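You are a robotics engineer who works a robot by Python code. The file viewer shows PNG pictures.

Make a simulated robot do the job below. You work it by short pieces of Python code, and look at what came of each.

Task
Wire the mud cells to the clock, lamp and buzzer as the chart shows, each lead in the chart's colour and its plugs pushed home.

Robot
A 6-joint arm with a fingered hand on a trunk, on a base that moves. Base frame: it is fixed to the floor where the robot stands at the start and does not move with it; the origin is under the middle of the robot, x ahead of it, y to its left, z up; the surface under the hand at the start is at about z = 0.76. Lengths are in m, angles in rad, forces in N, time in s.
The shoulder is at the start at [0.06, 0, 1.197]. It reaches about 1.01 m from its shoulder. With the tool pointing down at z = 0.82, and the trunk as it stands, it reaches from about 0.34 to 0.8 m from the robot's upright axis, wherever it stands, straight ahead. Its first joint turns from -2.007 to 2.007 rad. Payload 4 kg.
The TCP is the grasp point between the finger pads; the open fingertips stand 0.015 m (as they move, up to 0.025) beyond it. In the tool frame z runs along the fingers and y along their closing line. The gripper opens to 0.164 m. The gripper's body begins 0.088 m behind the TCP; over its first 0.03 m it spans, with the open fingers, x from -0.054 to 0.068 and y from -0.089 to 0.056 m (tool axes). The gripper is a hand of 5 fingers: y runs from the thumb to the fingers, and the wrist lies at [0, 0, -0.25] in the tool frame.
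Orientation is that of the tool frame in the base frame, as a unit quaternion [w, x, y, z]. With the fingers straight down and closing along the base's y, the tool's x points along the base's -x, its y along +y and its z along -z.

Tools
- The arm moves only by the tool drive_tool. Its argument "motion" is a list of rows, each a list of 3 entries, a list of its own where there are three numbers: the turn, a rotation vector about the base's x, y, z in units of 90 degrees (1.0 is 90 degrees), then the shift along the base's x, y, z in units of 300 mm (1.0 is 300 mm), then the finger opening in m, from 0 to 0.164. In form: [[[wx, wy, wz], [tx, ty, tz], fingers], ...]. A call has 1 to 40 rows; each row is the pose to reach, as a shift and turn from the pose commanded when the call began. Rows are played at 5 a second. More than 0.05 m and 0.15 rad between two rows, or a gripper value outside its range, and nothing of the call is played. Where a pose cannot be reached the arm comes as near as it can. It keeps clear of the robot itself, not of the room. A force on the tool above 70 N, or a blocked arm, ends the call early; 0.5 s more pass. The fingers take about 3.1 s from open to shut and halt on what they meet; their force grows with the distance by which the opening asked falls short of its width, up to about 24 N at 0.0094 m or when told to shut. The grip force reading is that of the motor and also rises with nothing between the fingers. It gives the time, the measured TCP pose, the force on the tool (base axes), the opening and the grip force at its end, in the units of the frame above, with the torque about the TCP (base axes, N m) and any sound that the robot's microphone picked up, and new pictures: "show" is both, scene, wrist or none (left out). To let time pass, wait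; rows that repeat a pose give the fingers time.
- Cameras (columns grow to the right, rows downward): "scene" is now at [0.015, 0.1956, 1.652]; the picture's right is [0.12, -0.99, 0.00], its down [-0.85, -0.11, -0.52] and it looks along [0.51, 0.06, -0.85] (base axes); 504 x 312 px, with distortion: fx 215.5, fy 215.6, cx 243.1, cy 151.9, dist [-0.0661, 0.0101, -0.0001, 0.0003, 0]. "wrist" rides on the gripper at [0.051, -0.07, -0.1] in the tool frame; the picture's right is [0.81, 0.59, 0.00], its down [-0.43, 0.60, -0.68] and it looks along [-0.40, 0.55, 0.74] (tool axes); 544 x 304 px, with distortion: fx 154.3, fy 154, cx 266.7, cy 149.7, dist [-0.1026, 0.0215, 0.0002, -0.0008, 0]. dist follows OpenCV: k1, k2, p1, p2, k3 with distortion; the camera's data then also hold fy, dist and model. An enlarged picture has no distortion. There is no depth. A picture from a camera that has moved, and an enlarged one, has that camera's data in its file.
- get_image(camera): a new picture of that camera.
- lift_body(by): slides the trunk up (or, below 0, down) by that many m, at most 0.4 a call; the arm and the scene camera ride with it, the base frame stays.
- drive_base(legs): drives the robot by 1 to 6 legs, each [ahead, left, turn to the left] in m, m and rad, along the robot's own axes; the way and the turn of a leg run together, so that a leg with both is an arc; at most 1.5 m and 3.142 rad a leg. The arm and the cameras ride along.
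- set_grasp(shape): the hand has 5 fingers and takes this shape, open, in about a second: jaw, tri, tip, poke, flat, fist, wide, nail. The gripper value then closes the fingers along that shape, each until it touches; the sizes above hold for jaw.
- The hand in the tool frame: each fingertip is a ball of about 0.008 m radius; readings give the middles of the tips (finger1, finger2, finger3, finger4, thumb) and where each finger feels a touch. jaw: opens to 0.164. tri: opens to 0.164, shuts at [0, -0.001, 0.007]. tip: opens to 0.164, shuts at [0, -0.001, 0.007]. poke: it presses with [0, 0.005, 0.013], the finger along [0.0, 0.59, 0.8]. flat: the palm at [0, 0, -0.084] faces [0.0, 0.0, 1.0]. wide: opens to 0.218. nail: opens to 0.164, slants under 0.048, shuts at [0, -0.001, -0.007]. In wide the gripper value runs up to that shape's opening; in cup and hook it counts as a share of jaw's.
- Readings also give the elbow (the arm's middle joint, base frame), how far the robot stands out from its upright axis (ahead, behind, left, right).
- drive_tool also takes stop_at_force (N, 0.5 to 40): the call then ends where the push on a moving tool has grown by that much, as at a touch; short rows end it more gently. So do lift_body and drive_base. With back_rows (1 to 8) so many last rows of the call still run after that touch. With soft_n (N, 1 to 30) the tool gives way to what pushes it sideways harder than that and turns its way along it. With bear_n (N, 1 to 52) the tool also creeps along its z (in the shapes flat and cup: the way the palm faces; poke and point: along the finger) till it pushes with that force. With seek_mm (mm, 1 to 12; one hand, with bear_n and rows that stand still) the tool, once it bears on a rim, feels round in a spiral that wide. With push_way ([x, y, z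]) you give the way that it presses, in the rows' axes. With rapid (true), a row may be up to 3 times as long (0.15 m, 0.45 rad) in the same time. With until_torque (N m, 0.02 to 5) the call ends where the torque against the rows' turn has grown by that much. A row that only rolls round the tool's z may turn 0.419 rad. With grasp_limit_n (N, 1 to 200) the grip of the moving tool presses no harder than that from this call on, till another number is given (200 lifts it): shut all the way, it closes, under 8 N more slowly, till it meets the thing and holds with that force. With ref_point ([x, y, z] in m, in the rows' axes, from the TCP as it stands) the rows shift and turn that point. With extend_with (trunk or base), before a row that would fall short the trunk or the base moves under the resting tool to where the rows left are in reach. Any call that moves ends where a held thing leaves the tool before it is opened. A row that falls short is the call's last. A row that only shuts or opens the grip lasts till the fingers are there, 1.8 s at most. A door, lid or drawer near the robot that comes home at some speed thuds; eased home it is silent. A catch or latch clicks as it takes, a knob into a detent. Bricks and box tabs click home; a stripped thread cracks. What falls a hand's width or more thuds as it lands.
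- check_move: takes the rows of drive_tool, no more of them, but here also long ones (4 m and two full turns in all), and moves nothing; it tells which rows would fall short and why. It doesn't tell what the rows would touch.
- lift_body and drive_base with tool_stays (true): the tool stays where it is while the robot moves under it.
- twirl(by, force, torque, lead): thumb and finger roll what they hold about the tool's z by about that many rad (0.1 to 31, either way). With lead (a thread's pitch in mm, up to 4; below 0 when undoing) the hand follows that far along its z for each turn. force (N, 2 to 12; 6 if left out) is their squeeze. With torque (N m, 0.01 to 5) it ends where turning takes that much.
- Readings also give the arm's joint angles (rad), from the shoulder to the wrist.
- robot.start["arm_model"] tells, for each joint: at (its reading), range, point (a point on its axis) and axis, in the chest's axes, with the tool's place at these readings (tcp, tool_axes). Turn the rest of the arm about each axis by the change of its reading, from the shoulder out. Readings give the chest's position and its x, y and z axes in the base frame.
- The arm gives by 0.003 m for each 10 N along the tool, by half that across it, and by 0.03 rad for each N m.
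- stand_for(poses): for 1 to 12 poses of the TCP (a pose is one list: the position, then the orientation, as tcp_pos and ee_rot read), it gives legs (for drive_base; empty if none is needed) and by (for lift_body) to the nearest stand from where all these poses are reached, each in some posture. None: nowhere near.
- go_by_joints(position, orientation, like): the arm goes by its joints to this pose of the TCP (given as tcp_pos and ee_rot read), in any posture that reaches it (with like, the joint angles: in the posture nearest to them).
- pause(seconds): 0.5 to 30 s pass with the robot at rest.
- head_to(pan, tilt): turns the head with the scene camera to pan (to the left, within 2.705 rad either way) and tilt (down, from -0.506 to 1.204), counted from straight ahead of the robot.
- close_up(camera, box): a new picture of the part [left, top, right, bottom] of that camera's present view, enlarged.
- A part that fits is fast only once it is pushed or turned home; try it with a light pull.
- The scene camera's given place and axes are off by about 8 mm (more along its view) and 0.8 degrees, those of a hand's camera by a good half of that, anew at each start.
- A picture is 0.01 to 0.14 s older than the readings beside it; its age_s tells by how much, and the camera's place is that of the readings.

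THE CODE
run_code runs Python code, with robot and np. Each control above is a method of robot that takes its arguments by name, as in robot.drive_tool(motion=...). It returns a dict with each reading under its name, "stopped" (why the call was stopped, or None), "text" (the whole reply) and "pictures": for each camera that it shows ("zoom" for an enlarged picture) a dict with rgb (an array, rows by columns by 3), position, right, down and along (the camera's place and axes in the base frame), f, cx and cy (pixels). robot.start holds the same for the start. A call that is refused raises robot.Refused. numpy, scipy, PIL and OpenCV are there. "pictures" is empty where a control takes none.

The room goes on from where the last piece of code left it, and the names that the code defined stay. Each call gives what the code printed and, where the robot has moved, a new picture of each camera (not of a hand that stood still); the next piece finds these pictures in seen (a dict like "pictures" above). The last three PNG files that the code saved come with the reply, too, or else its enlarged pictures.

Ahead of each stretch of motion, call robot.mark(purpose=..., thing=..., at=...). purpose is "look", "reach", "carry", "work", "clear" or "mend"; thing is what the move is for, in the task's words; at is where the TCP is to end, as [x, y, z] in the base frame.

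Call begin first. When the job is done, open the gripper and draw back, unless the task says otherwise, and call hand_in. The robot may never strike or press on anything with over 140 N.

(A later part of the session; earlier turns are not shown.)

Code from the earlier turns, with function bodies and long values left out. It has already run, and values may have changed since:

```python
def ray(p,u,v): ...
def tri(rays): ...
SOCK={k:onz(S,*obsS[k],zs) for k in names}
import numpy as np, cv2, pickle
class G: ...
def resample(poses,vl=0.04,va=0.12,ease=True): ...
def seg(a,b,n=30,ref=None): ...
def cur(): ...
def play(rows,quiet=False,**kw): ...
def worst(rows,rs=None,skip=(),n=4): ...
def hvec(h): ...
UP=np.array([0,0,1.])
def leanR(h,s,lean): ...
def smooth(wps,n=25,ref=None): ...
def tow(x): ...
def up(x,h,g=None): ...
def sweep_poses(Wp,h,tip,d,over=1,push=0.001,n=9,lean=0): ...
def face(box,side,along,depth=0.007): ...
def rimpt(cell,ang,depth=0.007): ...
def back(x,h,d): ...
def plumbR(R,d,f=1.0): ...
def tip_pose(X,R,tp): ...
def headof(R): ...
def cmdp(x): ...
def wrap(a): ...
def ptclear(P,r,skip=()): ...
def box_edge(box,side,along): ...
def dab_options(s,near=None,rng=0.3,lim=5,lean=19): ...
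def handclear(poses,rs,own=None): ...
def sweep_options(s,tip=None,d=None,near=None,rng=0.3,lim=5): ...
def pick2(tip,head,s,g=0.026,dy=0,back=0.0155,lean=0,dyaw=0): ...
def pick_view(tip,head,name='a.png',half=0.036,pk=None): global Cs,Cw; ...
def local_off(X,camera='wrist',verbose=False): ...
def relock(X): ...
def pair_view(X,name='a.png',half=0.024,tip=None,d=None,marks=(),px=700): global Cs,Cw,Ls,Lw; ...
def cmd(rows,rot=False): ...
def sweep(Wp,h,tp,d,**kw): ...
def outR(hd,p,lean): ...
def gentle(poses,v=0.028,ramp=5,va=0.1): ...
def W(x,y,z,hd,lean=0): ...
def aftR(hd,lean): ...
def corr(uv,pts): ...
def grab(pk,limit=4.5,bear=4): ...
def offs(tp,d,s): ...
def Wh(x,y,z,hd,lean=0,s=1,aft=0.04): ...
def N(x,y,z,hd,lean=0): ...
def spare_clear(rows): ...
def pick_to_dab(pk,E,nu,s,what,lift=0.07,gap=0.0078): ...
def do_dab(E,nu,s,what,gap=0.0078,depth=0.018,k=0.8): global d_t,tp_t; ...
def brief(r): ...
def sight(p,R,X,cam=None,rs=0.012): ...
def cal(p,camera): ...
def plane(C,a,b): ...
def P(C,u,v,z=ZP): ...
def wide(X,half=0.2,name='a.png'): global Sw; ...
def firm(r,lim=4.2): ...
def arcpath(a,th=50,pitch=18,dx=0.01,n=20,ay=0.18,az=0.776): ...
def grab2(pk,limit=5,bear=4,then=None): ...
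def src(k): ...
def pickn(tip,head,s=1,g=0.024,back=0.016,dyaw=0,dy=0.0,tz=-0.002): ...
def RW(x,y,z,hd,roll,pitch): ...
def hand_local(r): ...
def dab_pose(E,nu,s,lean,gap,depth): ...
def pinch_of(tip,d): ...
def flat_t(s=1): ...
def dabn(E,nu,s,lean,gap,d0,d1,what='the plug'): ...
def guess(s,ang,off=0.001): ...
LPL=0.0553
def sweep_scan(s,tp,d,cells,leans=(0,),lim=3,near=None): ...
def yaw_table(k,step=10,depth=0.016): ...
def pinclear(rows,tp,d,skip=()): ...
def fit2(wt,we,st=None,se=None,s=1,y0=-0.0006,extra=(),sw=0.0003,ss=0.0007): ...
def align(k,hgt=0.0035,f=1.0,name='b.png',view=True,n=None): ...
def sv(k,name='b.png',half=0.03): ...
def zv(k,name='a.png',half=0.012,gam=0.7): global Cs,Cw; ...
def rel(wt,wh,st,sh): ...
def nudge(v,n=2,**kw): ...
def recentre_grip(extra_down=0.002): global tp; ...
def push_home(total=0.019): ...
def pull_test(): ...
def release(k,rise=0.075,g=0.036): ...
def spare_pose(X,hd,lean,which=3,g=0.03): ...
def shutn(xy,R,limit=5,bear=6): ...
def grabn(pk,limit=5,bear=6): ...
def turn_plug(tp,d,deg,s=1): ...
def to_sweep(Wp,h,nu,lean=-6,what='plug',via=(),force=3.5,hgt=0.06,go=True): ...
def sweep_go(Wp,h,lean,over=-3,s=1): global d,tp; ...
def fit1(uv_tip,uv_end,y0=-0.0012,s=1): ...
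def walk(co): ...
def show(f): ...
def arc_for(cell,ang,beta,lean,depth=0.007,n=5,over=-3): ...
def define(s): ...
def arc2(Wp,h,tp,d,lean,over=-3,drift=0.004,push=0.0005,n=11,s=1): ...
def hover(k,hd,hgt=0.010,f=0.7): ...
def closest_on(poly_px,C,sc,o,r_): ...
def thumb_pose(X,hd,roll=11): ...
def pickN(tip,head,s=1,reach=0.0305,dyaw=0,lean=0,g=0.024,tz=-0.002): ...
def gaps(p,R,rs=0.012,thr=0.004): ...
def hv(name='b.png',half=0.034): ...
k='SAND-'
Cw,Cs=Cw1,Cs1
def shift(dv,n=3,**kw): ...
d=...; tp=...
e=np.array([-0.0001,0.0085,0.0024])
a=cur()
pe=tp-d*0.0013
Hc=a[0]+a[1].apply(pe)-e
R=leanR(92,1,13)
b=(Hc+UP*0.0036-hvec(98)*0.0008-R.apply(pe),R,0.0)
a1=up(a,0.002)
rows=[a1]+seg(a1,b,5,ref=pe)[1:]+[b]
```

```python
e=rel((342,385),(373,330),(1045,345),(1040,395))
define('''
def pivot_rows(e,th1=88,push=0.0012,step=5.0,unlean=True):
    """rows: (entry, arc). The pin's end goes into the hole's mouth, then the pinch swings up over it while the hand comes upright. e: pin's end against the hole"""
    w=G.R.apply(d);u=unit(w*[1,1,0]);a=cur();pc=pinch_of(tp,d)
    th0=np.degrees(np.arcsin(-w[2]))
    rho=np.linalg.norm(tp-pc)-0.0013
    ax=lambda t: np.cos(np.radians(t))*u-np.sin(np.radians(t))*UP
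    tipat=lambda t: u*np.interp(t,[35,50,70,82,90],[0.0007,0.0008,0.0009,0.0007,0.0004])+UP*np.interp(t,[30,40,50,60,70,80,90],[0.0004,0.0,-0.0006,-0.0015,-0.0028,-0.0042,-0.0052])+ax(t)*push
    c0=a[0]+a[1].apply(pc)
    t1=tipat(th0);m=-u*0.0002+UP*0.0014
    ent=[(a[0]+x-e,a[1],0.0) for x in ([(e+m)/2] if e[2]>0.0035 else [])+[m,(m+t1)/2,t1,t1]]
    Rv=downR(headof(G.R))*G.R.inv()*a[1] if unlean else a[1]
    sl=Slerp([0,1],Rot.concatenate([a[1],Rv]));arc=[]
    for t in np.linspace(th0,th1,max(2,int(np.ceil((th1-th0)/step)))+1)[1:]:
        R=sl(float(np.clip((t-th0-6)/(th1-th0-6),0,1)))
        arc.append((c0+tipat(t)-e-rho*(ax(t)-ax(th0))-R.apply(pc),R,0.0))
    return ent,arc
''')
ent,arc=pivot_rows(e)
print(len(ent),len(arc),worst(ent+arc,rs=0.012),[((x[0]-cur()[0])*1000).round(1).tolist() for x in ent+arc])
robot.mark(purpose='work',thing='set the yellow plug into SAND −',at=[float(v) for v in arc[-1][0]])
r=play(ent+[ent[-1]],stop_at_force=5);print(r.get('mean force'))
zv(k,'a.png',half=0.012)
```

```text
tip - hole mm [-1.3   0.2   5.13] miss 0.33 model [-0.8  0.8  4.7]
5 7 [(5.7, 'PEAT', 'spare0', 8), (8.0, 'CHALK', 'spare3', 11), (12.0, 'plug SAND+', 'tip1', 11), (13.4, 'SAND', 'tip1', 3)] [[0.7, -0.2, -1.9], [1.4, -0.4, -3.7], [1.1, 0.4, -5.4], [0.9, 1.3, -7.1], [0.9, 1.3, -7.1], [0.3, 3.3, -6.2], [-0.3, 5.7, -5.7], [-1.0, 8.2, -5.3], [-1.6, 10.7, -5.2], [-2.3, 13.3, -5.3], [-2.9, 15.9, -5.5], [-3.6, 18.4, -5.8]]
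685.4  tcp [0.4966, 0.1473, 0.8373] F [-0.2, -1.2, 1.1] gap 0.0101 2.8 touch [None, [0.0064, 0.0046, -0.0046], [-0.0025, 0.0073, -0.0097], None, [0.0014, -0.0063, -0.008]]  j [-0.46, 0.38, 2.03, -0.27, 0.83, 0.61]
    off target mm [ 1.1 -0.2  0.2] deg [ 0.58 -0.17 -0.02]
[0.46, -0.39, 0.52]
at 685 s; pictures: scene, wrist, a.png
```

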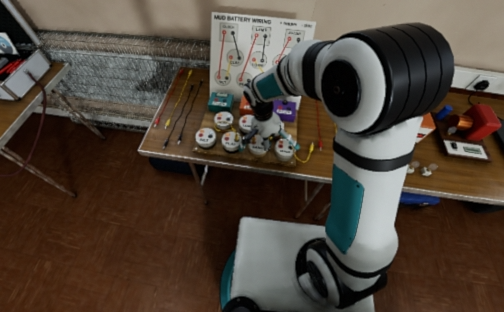

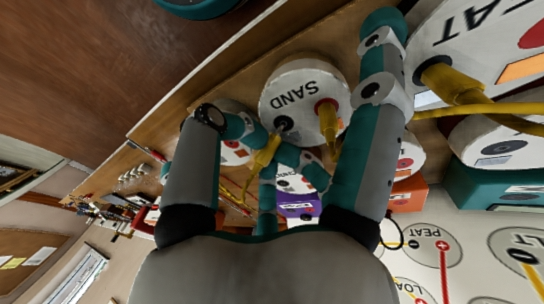

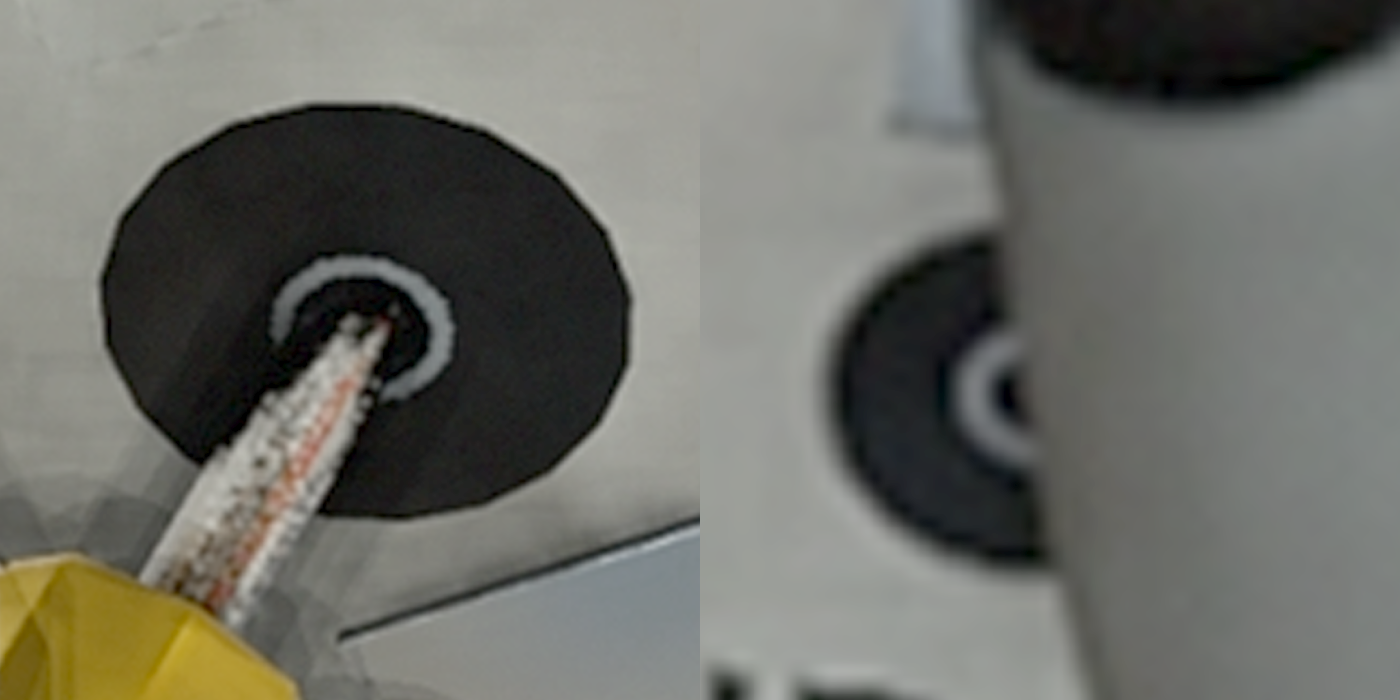

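```python
r=play(arc+[arc[-1]],stop_at_force=6);print(r.get('mean force'),G.tips)
zv(k,'a.png',half=0.04)
```

```text
688.4 STOP stopped in row 8: the held thing left the tool; the commanded pose is  tcp [0.4933, 0.1639, 0.8387] F [1.5, -0.3, 0.4] gap 0.0 2.9 touch None  j [-0.39, 0.34, 2.08, -0.01, 0.73, 0.36]
    off target mm [ 2.3 -0.8  0.3] deg [ 0.01  0.07 -0.22]
None [[ 0.1094 -0.0356 -0.0079]
 [ 0.0059  0.0052 -0.0014]
 [-0.0056  0.0051 -0.0025]
 [-0.1115 -0.0354 -0.0102]
 [ 0.0003 -0.0055 -0.0042]]
at 689 s; pictures: scene, wrist, a.png
```

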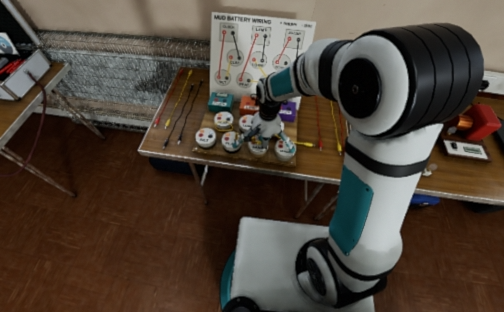

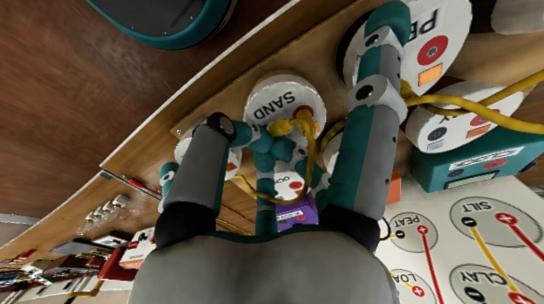

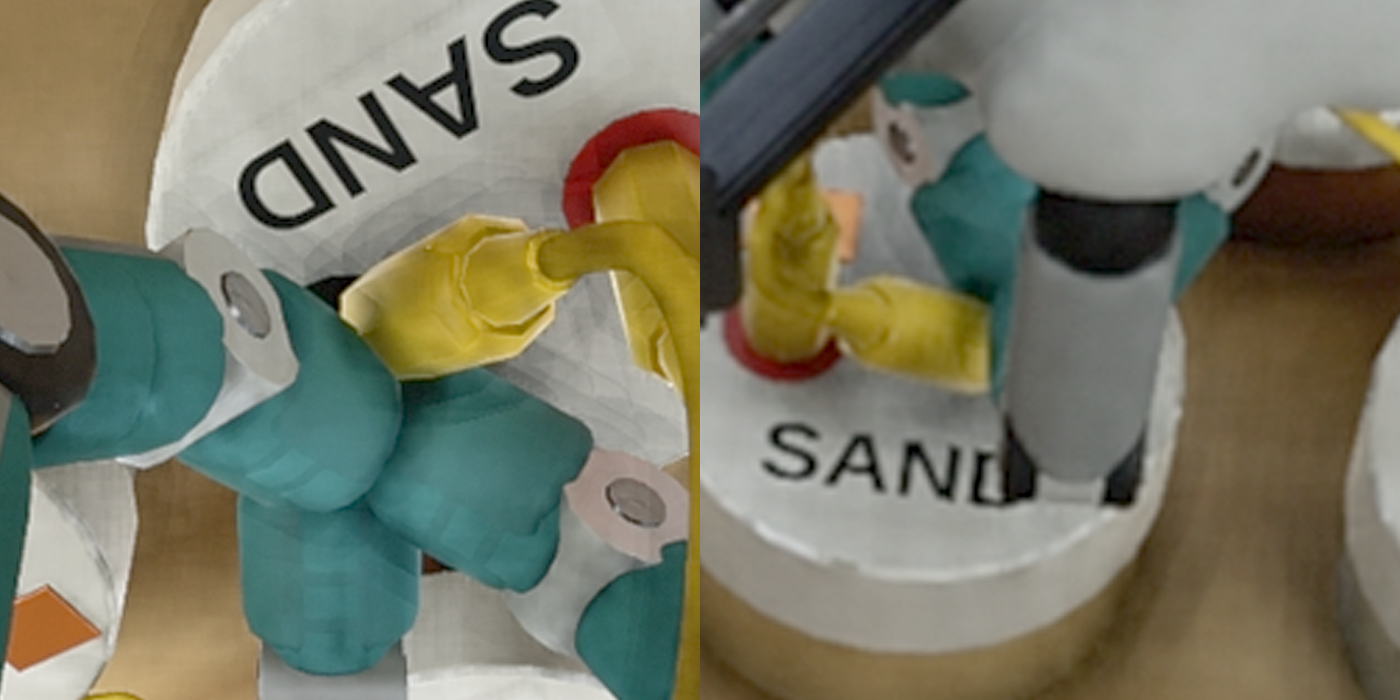

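```python
def tr(w,s):
    X,e_=tri([ray(Cw,*w),ray(Cs,s[0]-700,s[1])]);return X,round(e_[0]*1000,1)
H=SOCK[k]+G.ow
for nm,w,s in (('boot end',(545,255),(828,308)),('body top',(497,275),(870,321))):
    X,m=tr(w,s);v=X-H;print(nm,(v*1000).round(1),m,np.linalg.norm(v).round(4),'elev',np.degrees(np.arcsin(v[2]/np.linalg.norm(v))).round(1))
print(r['text'])
pair_view(H+UP*0.04,'a.png',half=0.09);wide((0.54,0.1,0.80),0.2,'b.png')
```

```text
boot end [-19.1  31.7  36.9] 0.4 0.0523 elev 44.9
body top [-15.3  25.8  29.5] 0.5 0.0421 elev 44.5
clock: 688.4
tcp_pos: [0.4933, 0.1639, 0.8387]
ee_rot: [0.002, 0.696, 0.718, -0.005]
force: [1.5, -0.3, 0.4]
torque: [-0.03, 0.04, 0.01]
finger_gap: 0.0
finger_force: 2.9
shape: nail
fingertips: [[0.1094, -0.0356, -0.0079], [0.0059, 0.0052, -0.0014], [-0.0056, 0.0051, -0.0025], [-0.1115, -0.0354, -0.0102], [0.0003, -0.0055, -0.0042]]
joint angles: [-0.386, 0.335, 0.0, 2.077, -0.009, 0.733, 0.358]
elbow: [0.2167, 0.0533, 1.365]
joints allow a turn about the tool's z of: [2.618, -3.316]
trunk travel left (down, up): [-0.573, 0.417]
robot x, y, heading: [0.0149, -0.0058, 0.001]
stands out: [0.539, 0.314, 0.308, 0.308]
chest position: [0.0147, -0.0024, 1.0448]
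chest axes: [[1.0, -0.0001, -0.0011], [0.0001, 1.0, -0.0015], [0.0011, 0.0015, 1.0]]
head pan, tilt: [0.126, 1.025]
stopped in row 8: the held thing left the tool; the commanded pose is now the measured one
at 692 s; pictures: a.png, b.png
```

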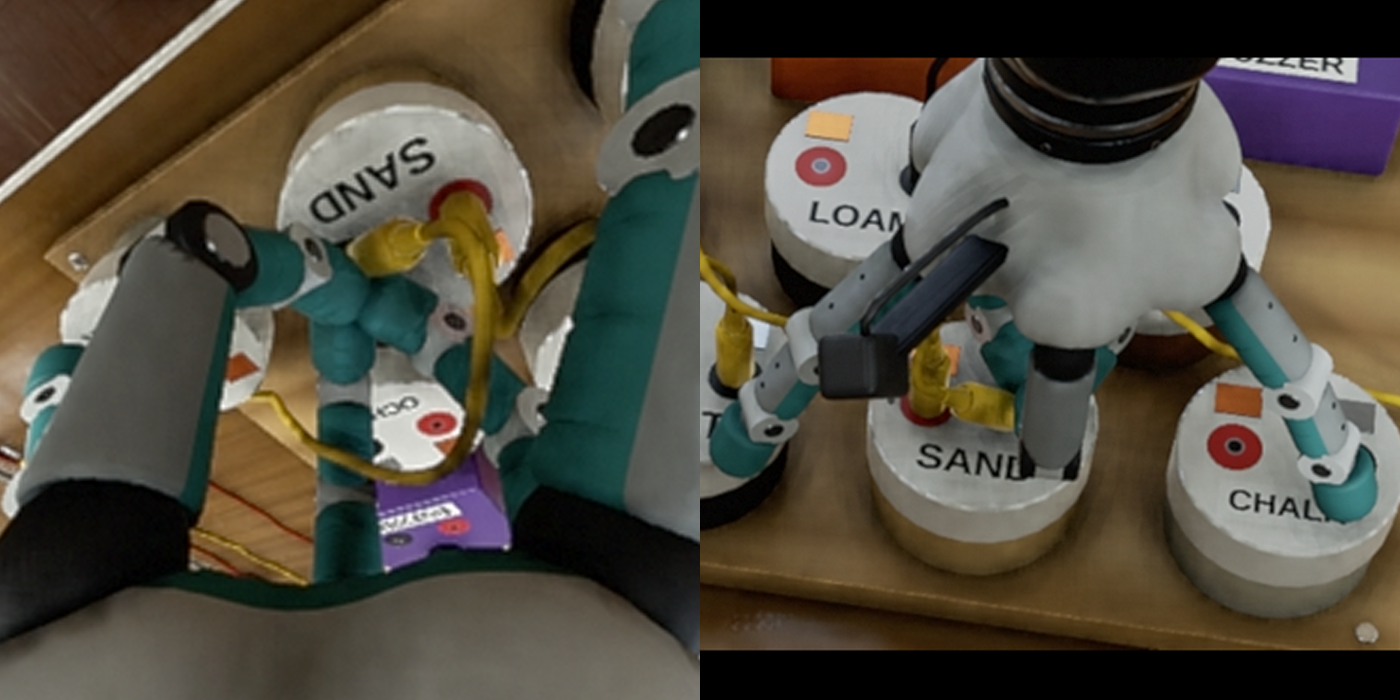

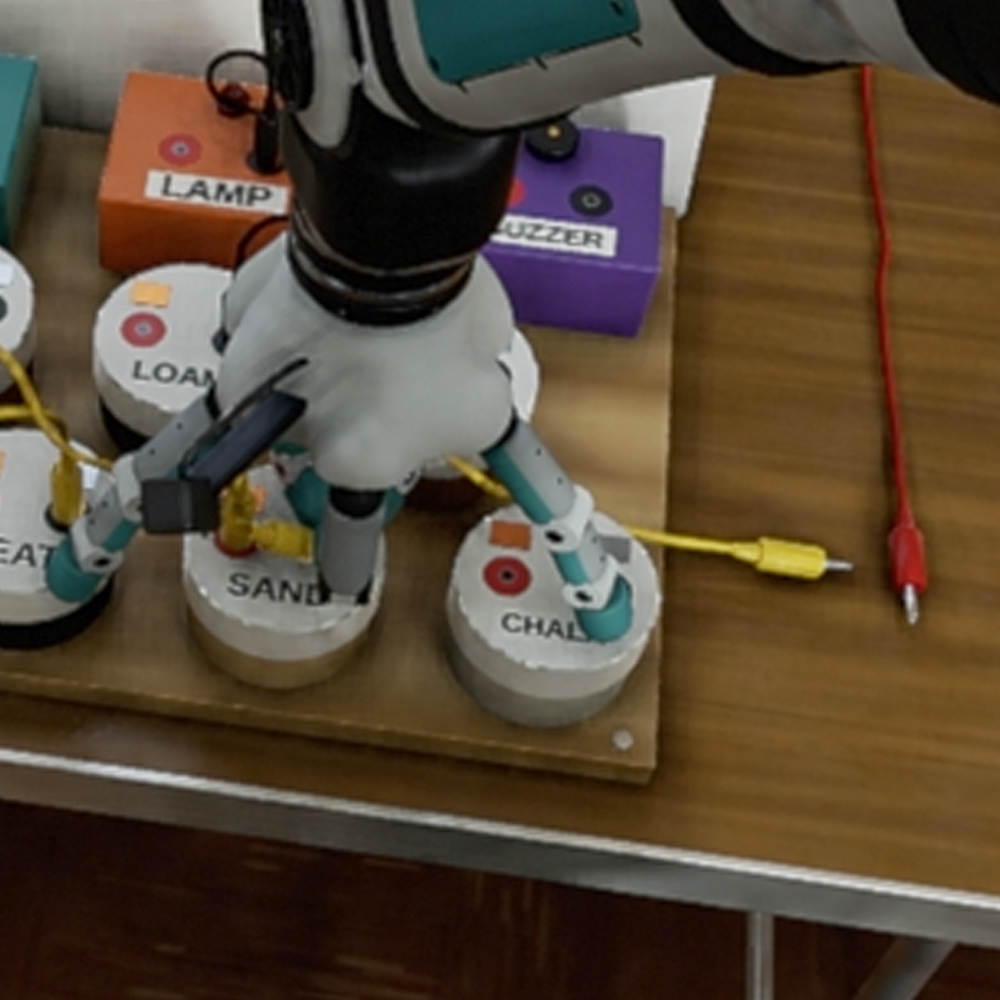

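```python
a=cur()
robot.mark(purpose='mend',thing='yellow plug leaning in SAND −',at=[float(v) for v in a[0]+UP*0.006])
r=play([(a[0]+UP*0.002,a[1],0.006),(a[0]+UP*0.004,a[1],0.016),(a[0]+UP*0.006,a[1],0.028),(a[0]+UP*0.007,a[1],0.040),(a[0]+UP*0.007,a[1],0.040)])
print(G.tips)
zv(k,'a.png',half=0.045);wide((0.54,0.1,0.80),0.2,'b.png')
```

```text
693.7  tcp [0.4931, 0.1635, 0.8461] F [0.5, 0.4, 0.4] gap 0.0341 0.0 touch None  j [-0.39, 0.32, 2.08, -0.01, 0.75, 0.36]
    off target mm [-0.2 -0.4  0.4] deg [0. 0. 0.]
[[ 0.1117 -0.0362 -0.0102]
 [ 0.0135  0.02   -0.0077]
 [-0.0153  0.0202 -0.0081]
 [-0.1114 -0.0362 -0.0103]
 [-0.0004 -0.0262 -0.0067]]
at 694 s; pictures: scene, wrist, a.png, b.png
```

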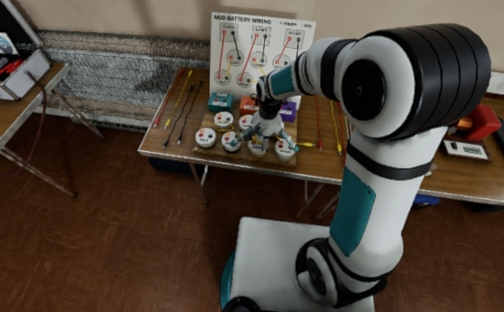

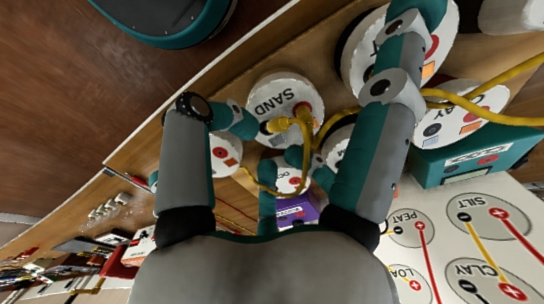

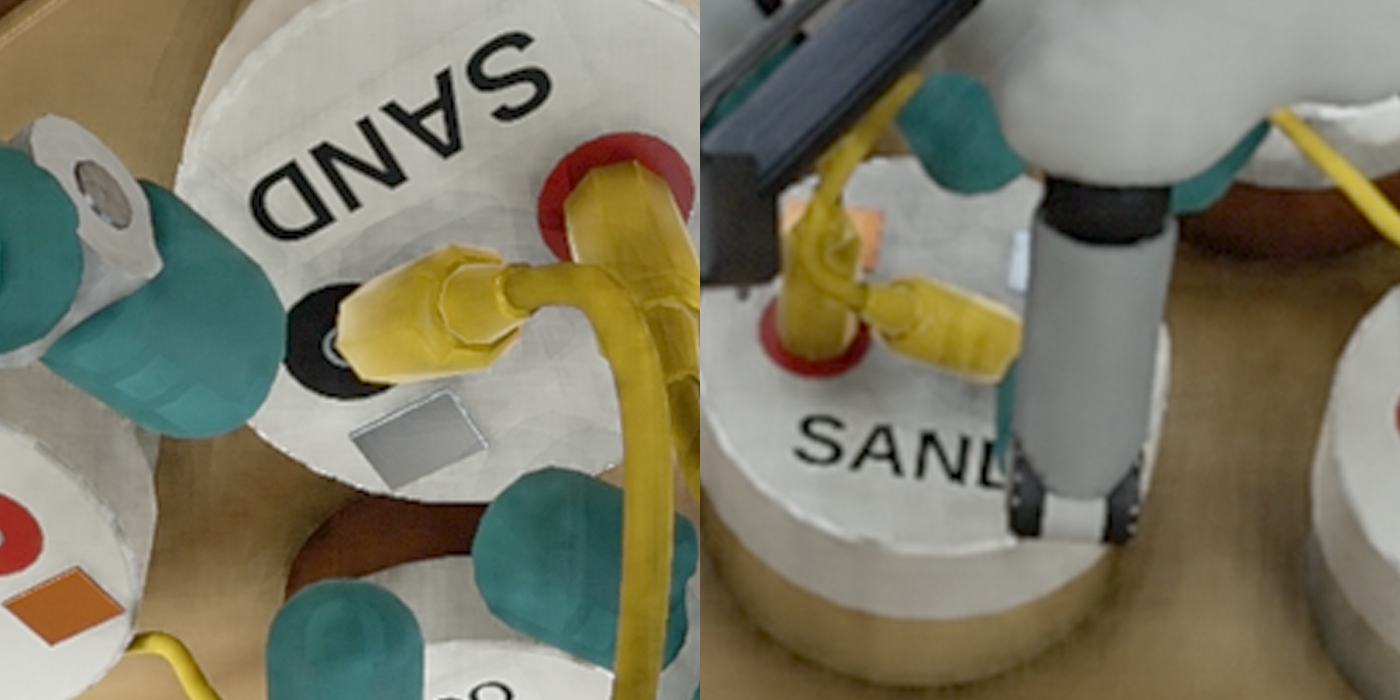

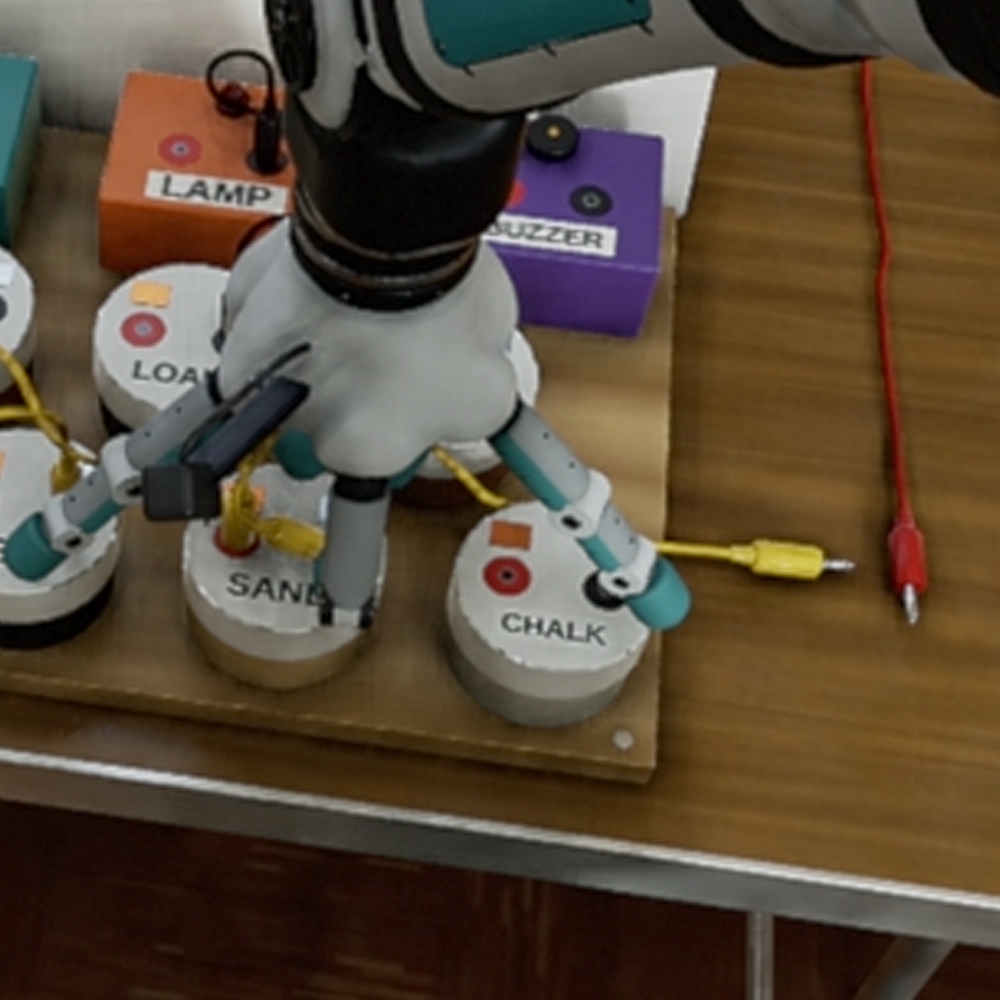

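```python
Hw=P(Cw,357,340,0.821);print('hole by wrist',((Hw-SOCK[k])*1000).round(1),G.ow,G.os)
Hs=P(Cs,815-700,337,0.821);print('SAND+ by scene',((Hs-SOCK['SAND+'])*1000).round(1), 'by wrist',((P(Cw,617,203,0.821)-SOCK['SAND+'])*1000).round(1))
H=SOCK[k]+G.ow
for nm,w,s in (('boot end',(513,290),(862,297)),('body top',(477,305),(900,313))):
    X,m=tr(w,s);v=X-H;print(nm,(v*1000).round(1),m,np.linalg.norm(v).round(4),'elev',np.degrees(np.arcsin(v[2]/np.linalg.norm(v))).round(1),'az',np.degrees(np.arctan2(v[1],v[0])).round(1))
print(((tow(G.tips)-H)*1000).round(1),headof(G.R))
show(hand_local)
```

```text
hole by wrist [-1.3  1.  -0. ] [-0.0028  0.0009  0.    ] [-0.0009 -0.0002  0.    ]
SAND+ by scene [-3.8  0.9 -0. ] by wrist [-1.6  0.1 -0. ]
boot end [-19.5  30.4  42.3] 0.6 0.0556 elev 49.5 az 122.7
body top [-13.7  24.3  31.1] 0.9 0.0418 elev 48.1 az 119.3
[[ -36.6  108.7   34.3]
 [  22.6   12.3   32.5]
 [  23.7  -16.5   33.2]
 [ -29.7 -114.2   36.6]
 [ -23.2   -3.    31.9]] 91.78399007726205
def hand_local (r) : key=(round(float(r),3),G.spare,G.tz); if_false (key in _H)>L144; return _H[key]; L144: C=[]; Rr=[]; L=[]; L186: for enumerate(AZ); U=it; i=U0; a=U1; sp=(i in (0, 3)); if_false sp>L314; L278: for []; s=it; append finger2d(*s,**); >L278; L304: s=SPARE[G.spare]; >L398; L314: L398: L400: for [finger2d(max((key[0]-0.001),0.013),G.tz)]; J=it; L428: for enumerate(((6, 0.01), (4, 0.009), (3, 0.0085))); U=it; j=U0; U=U1; n=U0; rad=U1; L502: for np.linspace(0,1,(n+1))[1:]; s=it; c=(J[j]+((J[(j+1)]-J[j])*s)); C.append([(c[0]*np.cos(a)),(c[0]*np.sin(a)),c[1]]); Rr.append(rad); if_false sp>L772; >L802; L772: if_false (j(==)2)>L794; >L802; L794: L802: ('tip%d'%i)(('fin%d'%i)); >L502; L816: ('spare%d'%i); >L428; L824: L.append; >L400; L832: >L186; L842: L850: for ((-0.1, 0.04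, 0.018), (-0.122, 0.04, 0.018), (-0.16, 0.022, 0.02), (-0.2, 0.025, 0.025), (-0.25, 0.03, 0.03)); U=it; z=U0; rr=U1; sr=U2; L940: for np.linspace(0,(2*np.pi),15,endpoint=False); a=it; C.append([(rr*np.cos(a)),(rr*np.sin(a)),z]); Rr.append(sr); if_false (z(>)-0.13)>L1144; >L1146; L1144: L1146: 'palm'('wrist'); >L940; L1160: L.append; >L850; L1168: C=(C+=[(0.056, -0.077, -0.111),(0.042, -0.058, -0.125)]); Rr=(Rr+=[0.021,0.012]); L=(L+=['cam','cam']); _H[key]=(np.array(C),np.array(Rr),L); return _H[key]; s=~
at 694 s; pictures: none, as the robot has not moved
```

```python
Hh=SOCK[k]+np.array([-0.0013,0.001,0])
Hc=Hh+cur()[0]-G.p       # the hole in the commanded frame
def thumb_at(v,g,rt=None,tz=-0.0067):
    R=cur()[1];rt=rt or (0.0262+(g-0.040)*0.5)
    return (Hc+np.array(v)/1000-R.apply([0,-rt,tz]),R,g)
W=[cur(),thumb_at((-31,5,30),0.047),thumb_at((-33.5,16,26),0.047),thumb_at((-33,30,22),0.047),thumb_at((-27,35.5,21),0.047)]
pp=resample(smooth(W),vl=0.008)
G.spare='out';print(len(pp),worst(pp,rs=0.03))
r=play(pp+[pp[-1]],stop_at_force=3);print(G.tips,((tow(G.tips)-Hh)*1000).round(1))
zv(k,'a.png',half=0.05);wide((0.52,0.2,0.83),0.12,'b.png')
```

```text
7 [(1.5, 'plug SAND+', 'tip1', 3), (13.1, 'SAND', 'tip2', 6), (16.4, 'PEAT', 'spare0', 6), (16.5, 'CHALK', 'spare3', 6)]
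696.0  tcp [0.4944, 0.2021, 0.8337] F [-0.3, 0.3, 0.0] gap 0.0484 0.1 touch None  j [-0.46, 0.38, 2.02, -0.01, 0.74, 0.43]
    off target mm [-0.1 -0.1 -1.1] deg [0. 0. 0.]
[[ 0.1117 -0.0362 -0.0102]
 [ 0.0193  0.0246 -0.0066]
 [-0.0193  0.0252 -0.0074]
 [-0.1114 -0.0362 -0.0103]
 [ 0.0004 -0.0311 -0.007 ]] [[-36.9 147.3  21.9]
 [ 26.8  56.8  19. ]
 [ 28.6  18.2  20.1]
 [-29.9 -75.7  24.2]
 [-28.3  36.2  19.8]]
at 696 s; pictures: scene, wrist, a.png, b.png
```

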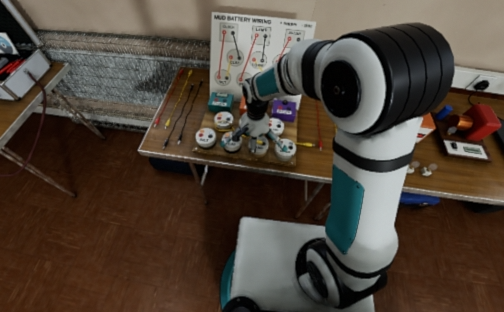

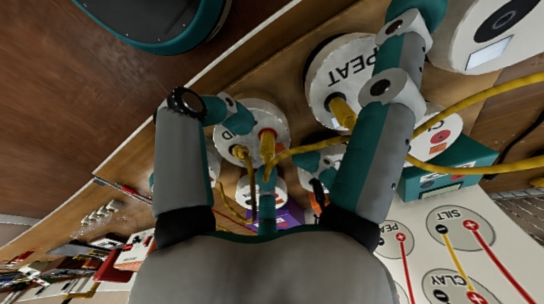

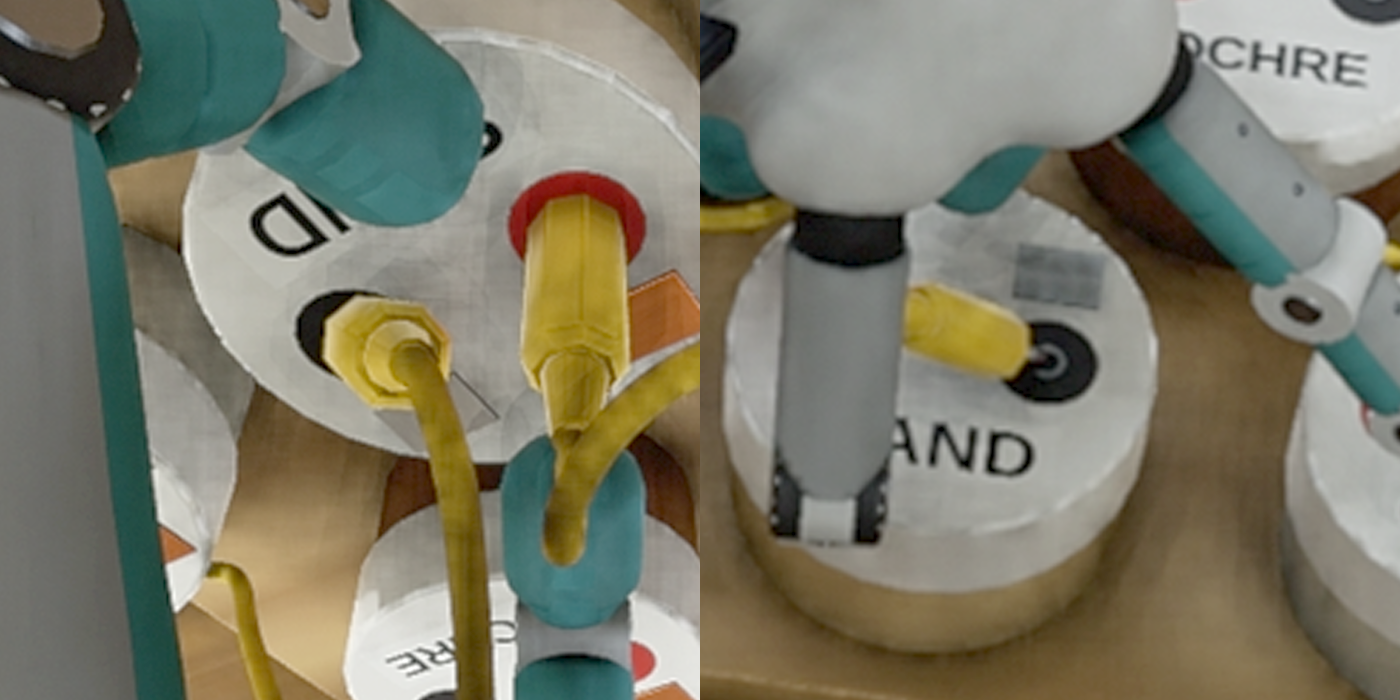

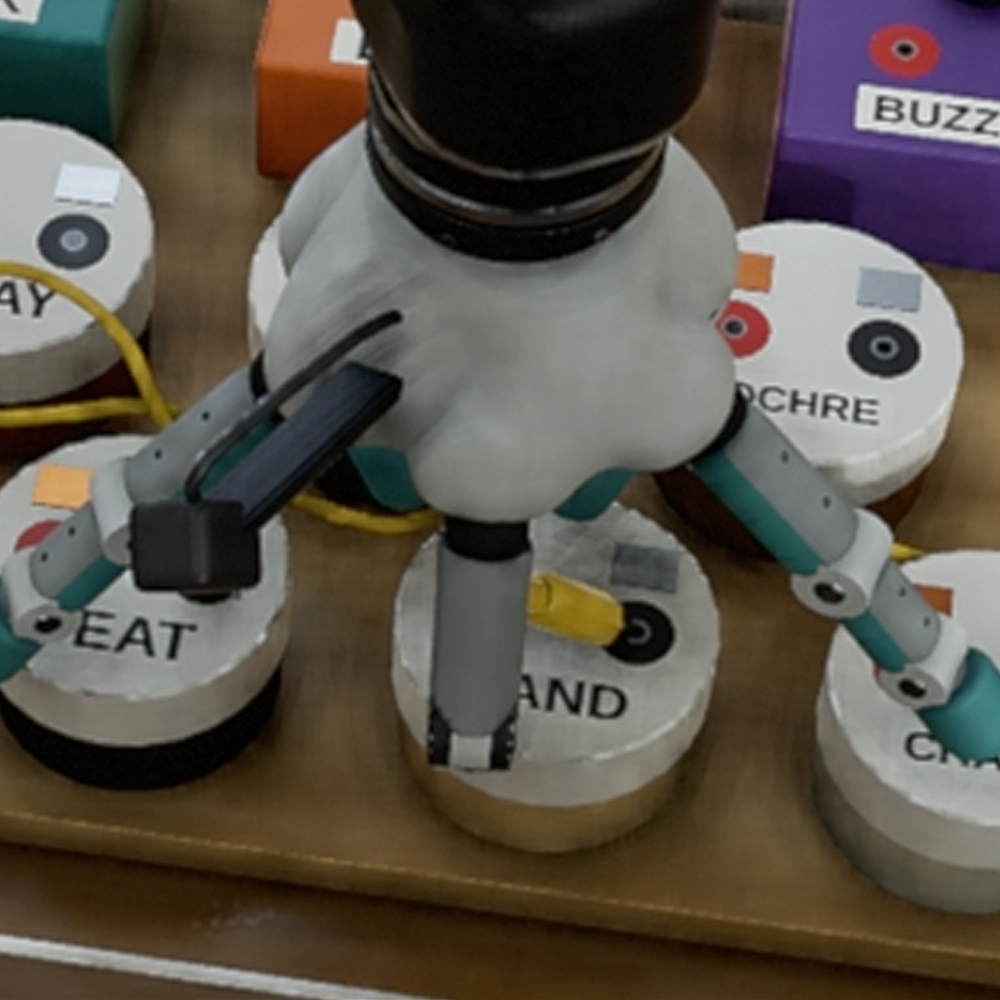

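```python
Hh=P(Cw,341,333,0.821)*0.5+0.5*(P(Cw,577,225,0.821)+SOCK['SAND-']-SOCK['SAND+']);print(((Hh-SOCK[k])*1000).round(1),((P(Cw,341,333,0.821)-SOCK[k])*1000).round(1))
Cs['position']=Cs['position']+Hh-P(Cs,350,361,0.821)
X,m=tr((390,353),(922,315));v=X-Hh;print((v*1000).round(1),m,np.linalg.norm(v).round(4),'elev',np.degrees(np.arcsin(v[2]/np.linalg.norm(v))).round(1),'az',np.degrees(np.arctan2(v[1],v[0])).round(1))
o,r_=ray(Cw,413,360)
for L_ in (0.052,0.054):
    b_=(o-Hh)@r_;t=-b_-np.sqrt(b_**2-((o-Hh)@(o-Hh)-L_**2));v2=o+r_*t-Hh;print((v2*1000).round(1),np.degrees(np.arcsin(v2[2]/L_)).round(1),np.degrees(np.arctan2(v2[1],v2[0])).round(1))
print(((tow(G.tips)-Hh)*1000).round(1))
```

```text
[-2.8 -0.1 -0. ] [-3.6 -1.  -0. ]
[-12.6  23.7  28.8] 0.3 0.0394 elev 46.9 az 118.0
[-16.2  31.7  37.9] 46.8 117.1
[-17.2  32.7  39.4] 46.8 117.7
[[-35.3 148.4  22. ]
 [ 28.3  57.9  19. ]
 [ 30.1  19.3  20.2]
 [-28.4 -74.6  24.3]
 [-26.8  37.2  19.8]]
at 696 s; pictures: none, as the robot has not moved
```

```python
Hc=Hh+cur()[0]-G.p
def pol(r_,az,h): return (r_*np.cos(np.radians(az)),r_*np.sin(np.radians(az)),h)
TA=lambda v: thumb_at(v,0.047,rt=0.031,tz=-0.007)
W=[cur()]+[TA(pol(*x)) for x in ((40,123,18),(35,123,19.5),(30,125,23),(22.3,129,27),(16.5,135,28.5))]
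pp=resample(smooth(W),vl=0.004)
print(len(pp))
robot.mark(purpose='mend',thing='raise the yellow plug in SAND −',at=[float(v) for v in pp[-1][0]])
r=play(pp+[pp[-1]],stop_at_force=3);print(((tow(G.tips)-Hh)*1000).round(1))
zv(k,'a.png',half=0.045)
```

```text
10
698.4  tcp [0.509, 0.178, 0.8432] F [-0.2, 0.3, -0.1] gap 0.0484 0.2 touch None  j [-0.4, 0.37, 2.01, -0.01, 0.77, 0.37]
    off target mm [-0.5  1.  -0.3] deg [0.   0.   0.16]
[[-21.  124.1  31.5]
 [ 42.9  33.8  28.5]
 [ 44.8  -4.7  29.7]
 [-13.5 -98.8  33.8]
 [-12.2  13.   29.3]]
at 698 s; pictures: scene, wrist, a.png
```

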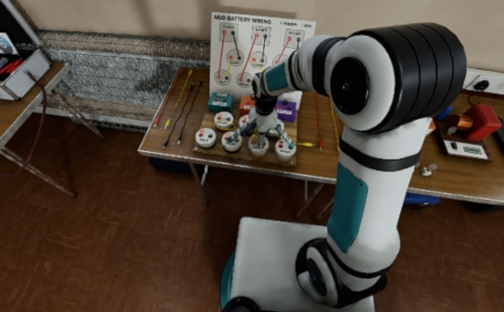

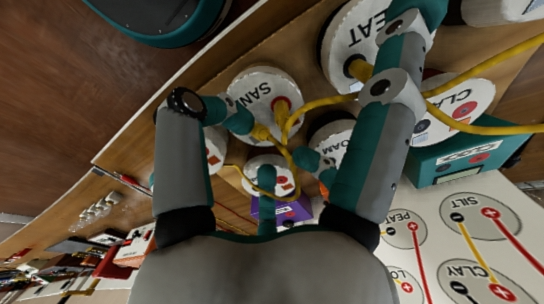

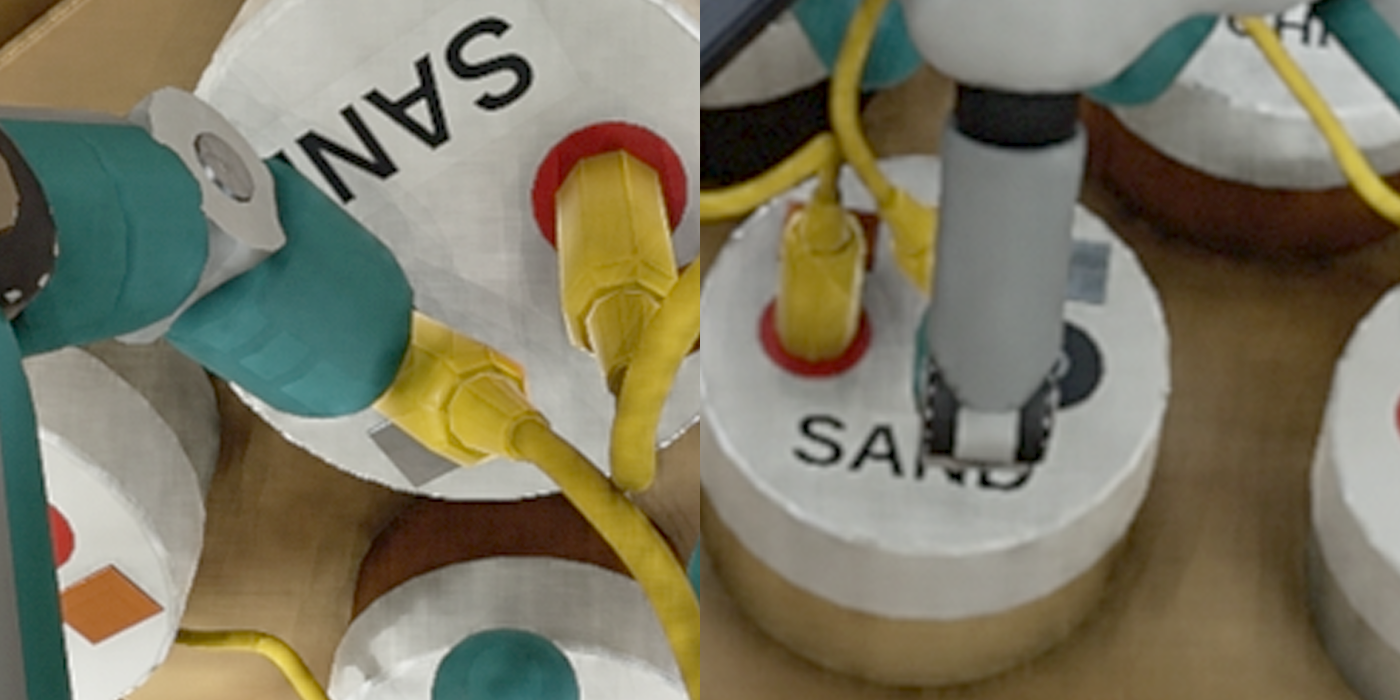

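```python
Hh=P(Cw,609,195,0.821)+SOCK['SAND-']-SOCK['SAND+'];print(((Hh-SOCK[k])*1000).round(1))
Cs['position']=Cs['position']+P(Cw,609,195,0.821)-P(Cs,115,337,0.821)
def tell(X):
    v=X-Hh;return (v*1000).round(1).tolist(),np.linalg.norm(v).round(4),'elev',np.degrees(np.arcsin(v[2]/np.linalg.norm(v))).round(1),'az',np.degrees(np.arctan2(v[1],v[0])).round(1)
for w,s in (((528,440),(893,200)),((472,402),(922,243))):
    X,m=tr(w,s);print(tell(X),m)
print(((tow(G.tips)-Hh)*1000).round(1))
wide((0.52,0.17,0.83),0.12,'b.png')
```

```text
[-2.2  0.8 -0. ]
([-0.7, 27.6, 42.5], np.float64(0.0507), 'elev', np.float64(57.0), 'az', np.float64(91.5)) 0.1
([-3.0, 22.4, 35.2], np.float64(0.0418), 'elev', np.float64(57.3), 'az', np.float64(97.6)) 0.1
[[-21.7 123.2  31.5]
 [ 42.2  32.9  28.5]
 [ 44.1  -5.6  29.7]
 [-14.1 -99.7  33.8]
 [-12.8  12.1  29.3]]
at 698 s; pictures: b.png
```

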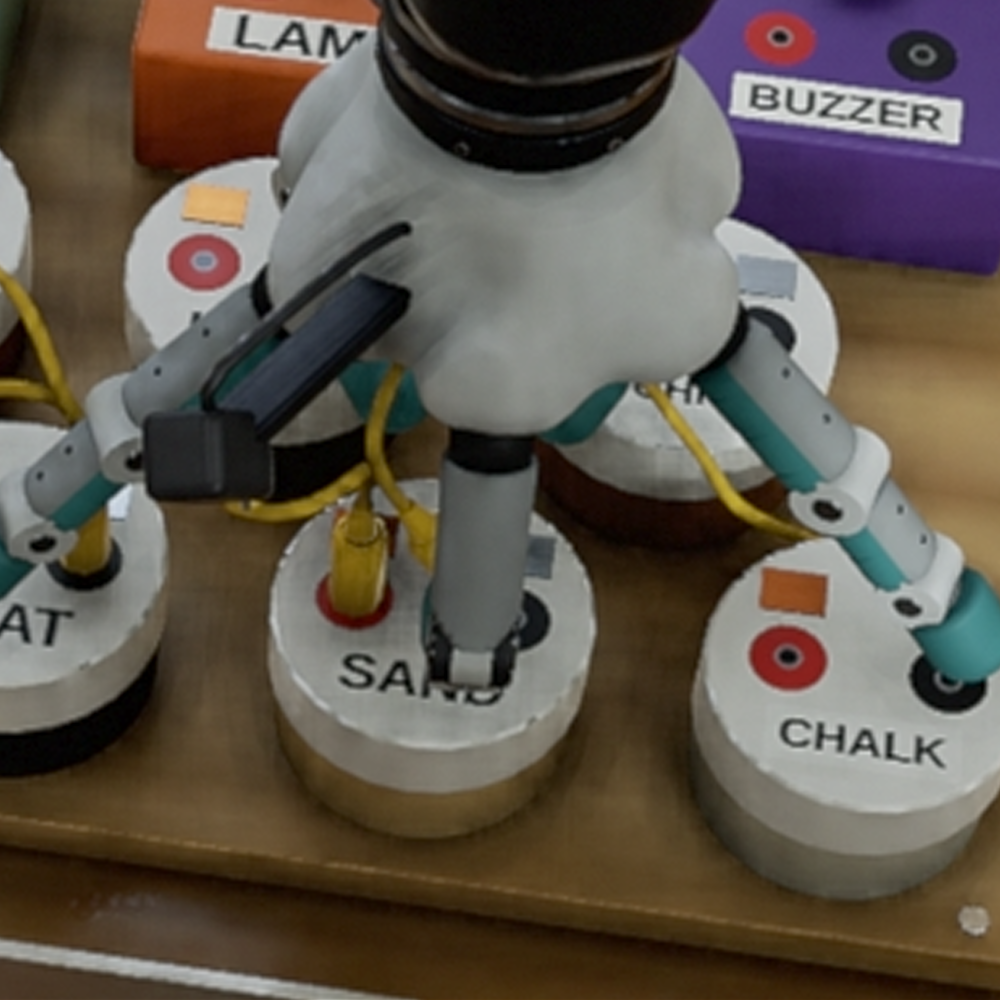

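```python
Hc=Hh+cur()[0]-G.p
R=cur()[1]
def pin_at(v,g,R=None):
    R=R or cur()[1]
    return (Hc+np.array(v)/1000-R.apply([0,-0.0012,-0.0076]),R,g)
rows=[pin_at((12.5,14,28),0.042),pin_at((7,15,27),0.032),pin_at((2,15.5,26),0.024),pin_at((-1.5,15.5,25.5),0.021),pin_at((-1.5,15.5,25.5),0.021)]
G.spare='out';print(worst(rows,rs=0.016))
r=play(rows,stop_at_force=3)
print(((tow(G.tips)-Hh)*1000).round(1))
zv(k,'a.png',half=0.045)
```

```text
[(0.2, 'plug SAND+', 'tip1', 3), (10.3, 'plug PEAT-', 'spare0', 0), (17.3, 'SAND', 'tip1', 3), (19.4, 'PEAT', 'spare0', 2)]
700.0  tcp [0.4924, 0.1805, 0.8392] F [0.1, -1.0, -0.6] gap 0.0252 4.2 touch None  j [-0.42, 0.34, 2.06, -0.01, 0.74, 0.39]
    off target mm [1.5 0.7 0. ] deg [0.   0.   0.16]
[[-37.8 123.4  25.9]
 [ 14.3  26.5  25.9]
 [ 17.4   4.2  27.2]
 [-30.4 -98.1  29.5]
 [-17.8  14.7  27.3]]
at 700 s; pictures: scene, wrist, a.png
```

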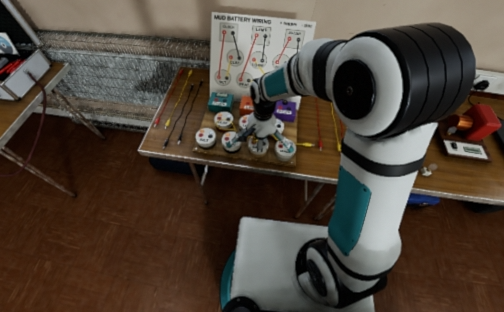

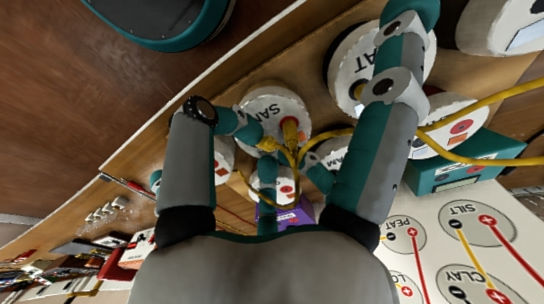

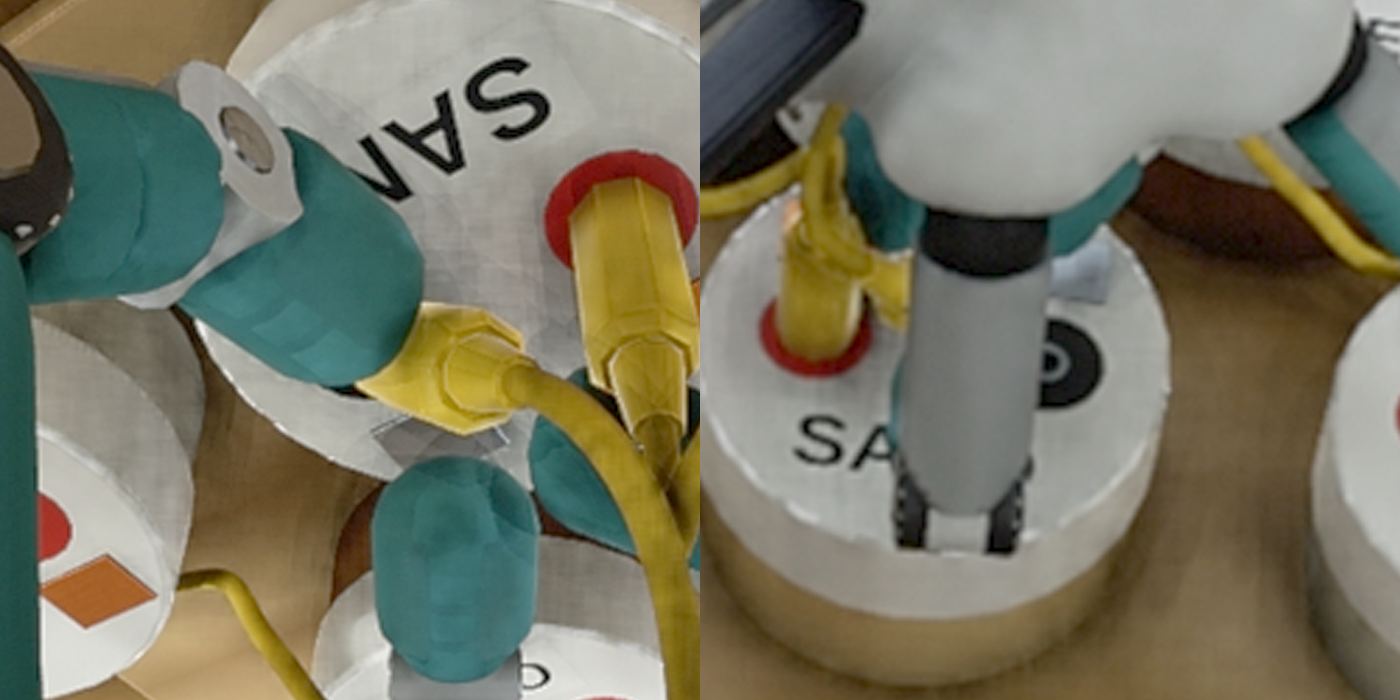

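```python
Hh=P(Cw,620,222,0.821)+SOCK['SAND-']-SOCK['SAND+'];print(((Hh-SOCK[k])*1000).round(1))
def onsphere(uv,L_):
    o,r_=ray(Cw,*uv);b_=(o-Hh)@r_;t=-b_-np.sqrt(b_**2-((o-Hh)@(o-Hh)-L_**2));return o+r_*t
print(tell(onsphere((515,385),0.052)),tell(onsphere((467,370),0.0415)))
Cs['position']=Cs['position']+P(Cw,620,222,0.821)-P(Cs,115,337,0.821)
X,m=tr((515,385),(868,266));print(tell(X),m)
print(((tow(G.tips)-Hh)*1000).round(1))
```

```text
[ 0.5  0.3 -0. ]
([-13.2, 30.7, 39.9], np.float64(0.052), 'elev', np.float64(50.0), 'az', np.float64(113.3)) ([-11.5, 24.2, 31.7], np.float64(0.0415), 'elev', np.float64(49.8), 'az', np.float64(115.4))
([-11.8, 30.2, 39.1], np.float64(0.0508), 'elev', np.float64(50.3), 'az', np.float64(111.4)) 0.6
[[-40.5 123.9  25.9]
 [ 11.6  27.   25.9]
 [ 14.7   4.7  27.2]
 [-33.1 -97.6  29.5]
 [-20.5  15.2  27.3]]
at 700 s; pictures: none, as the robot has not moved
```

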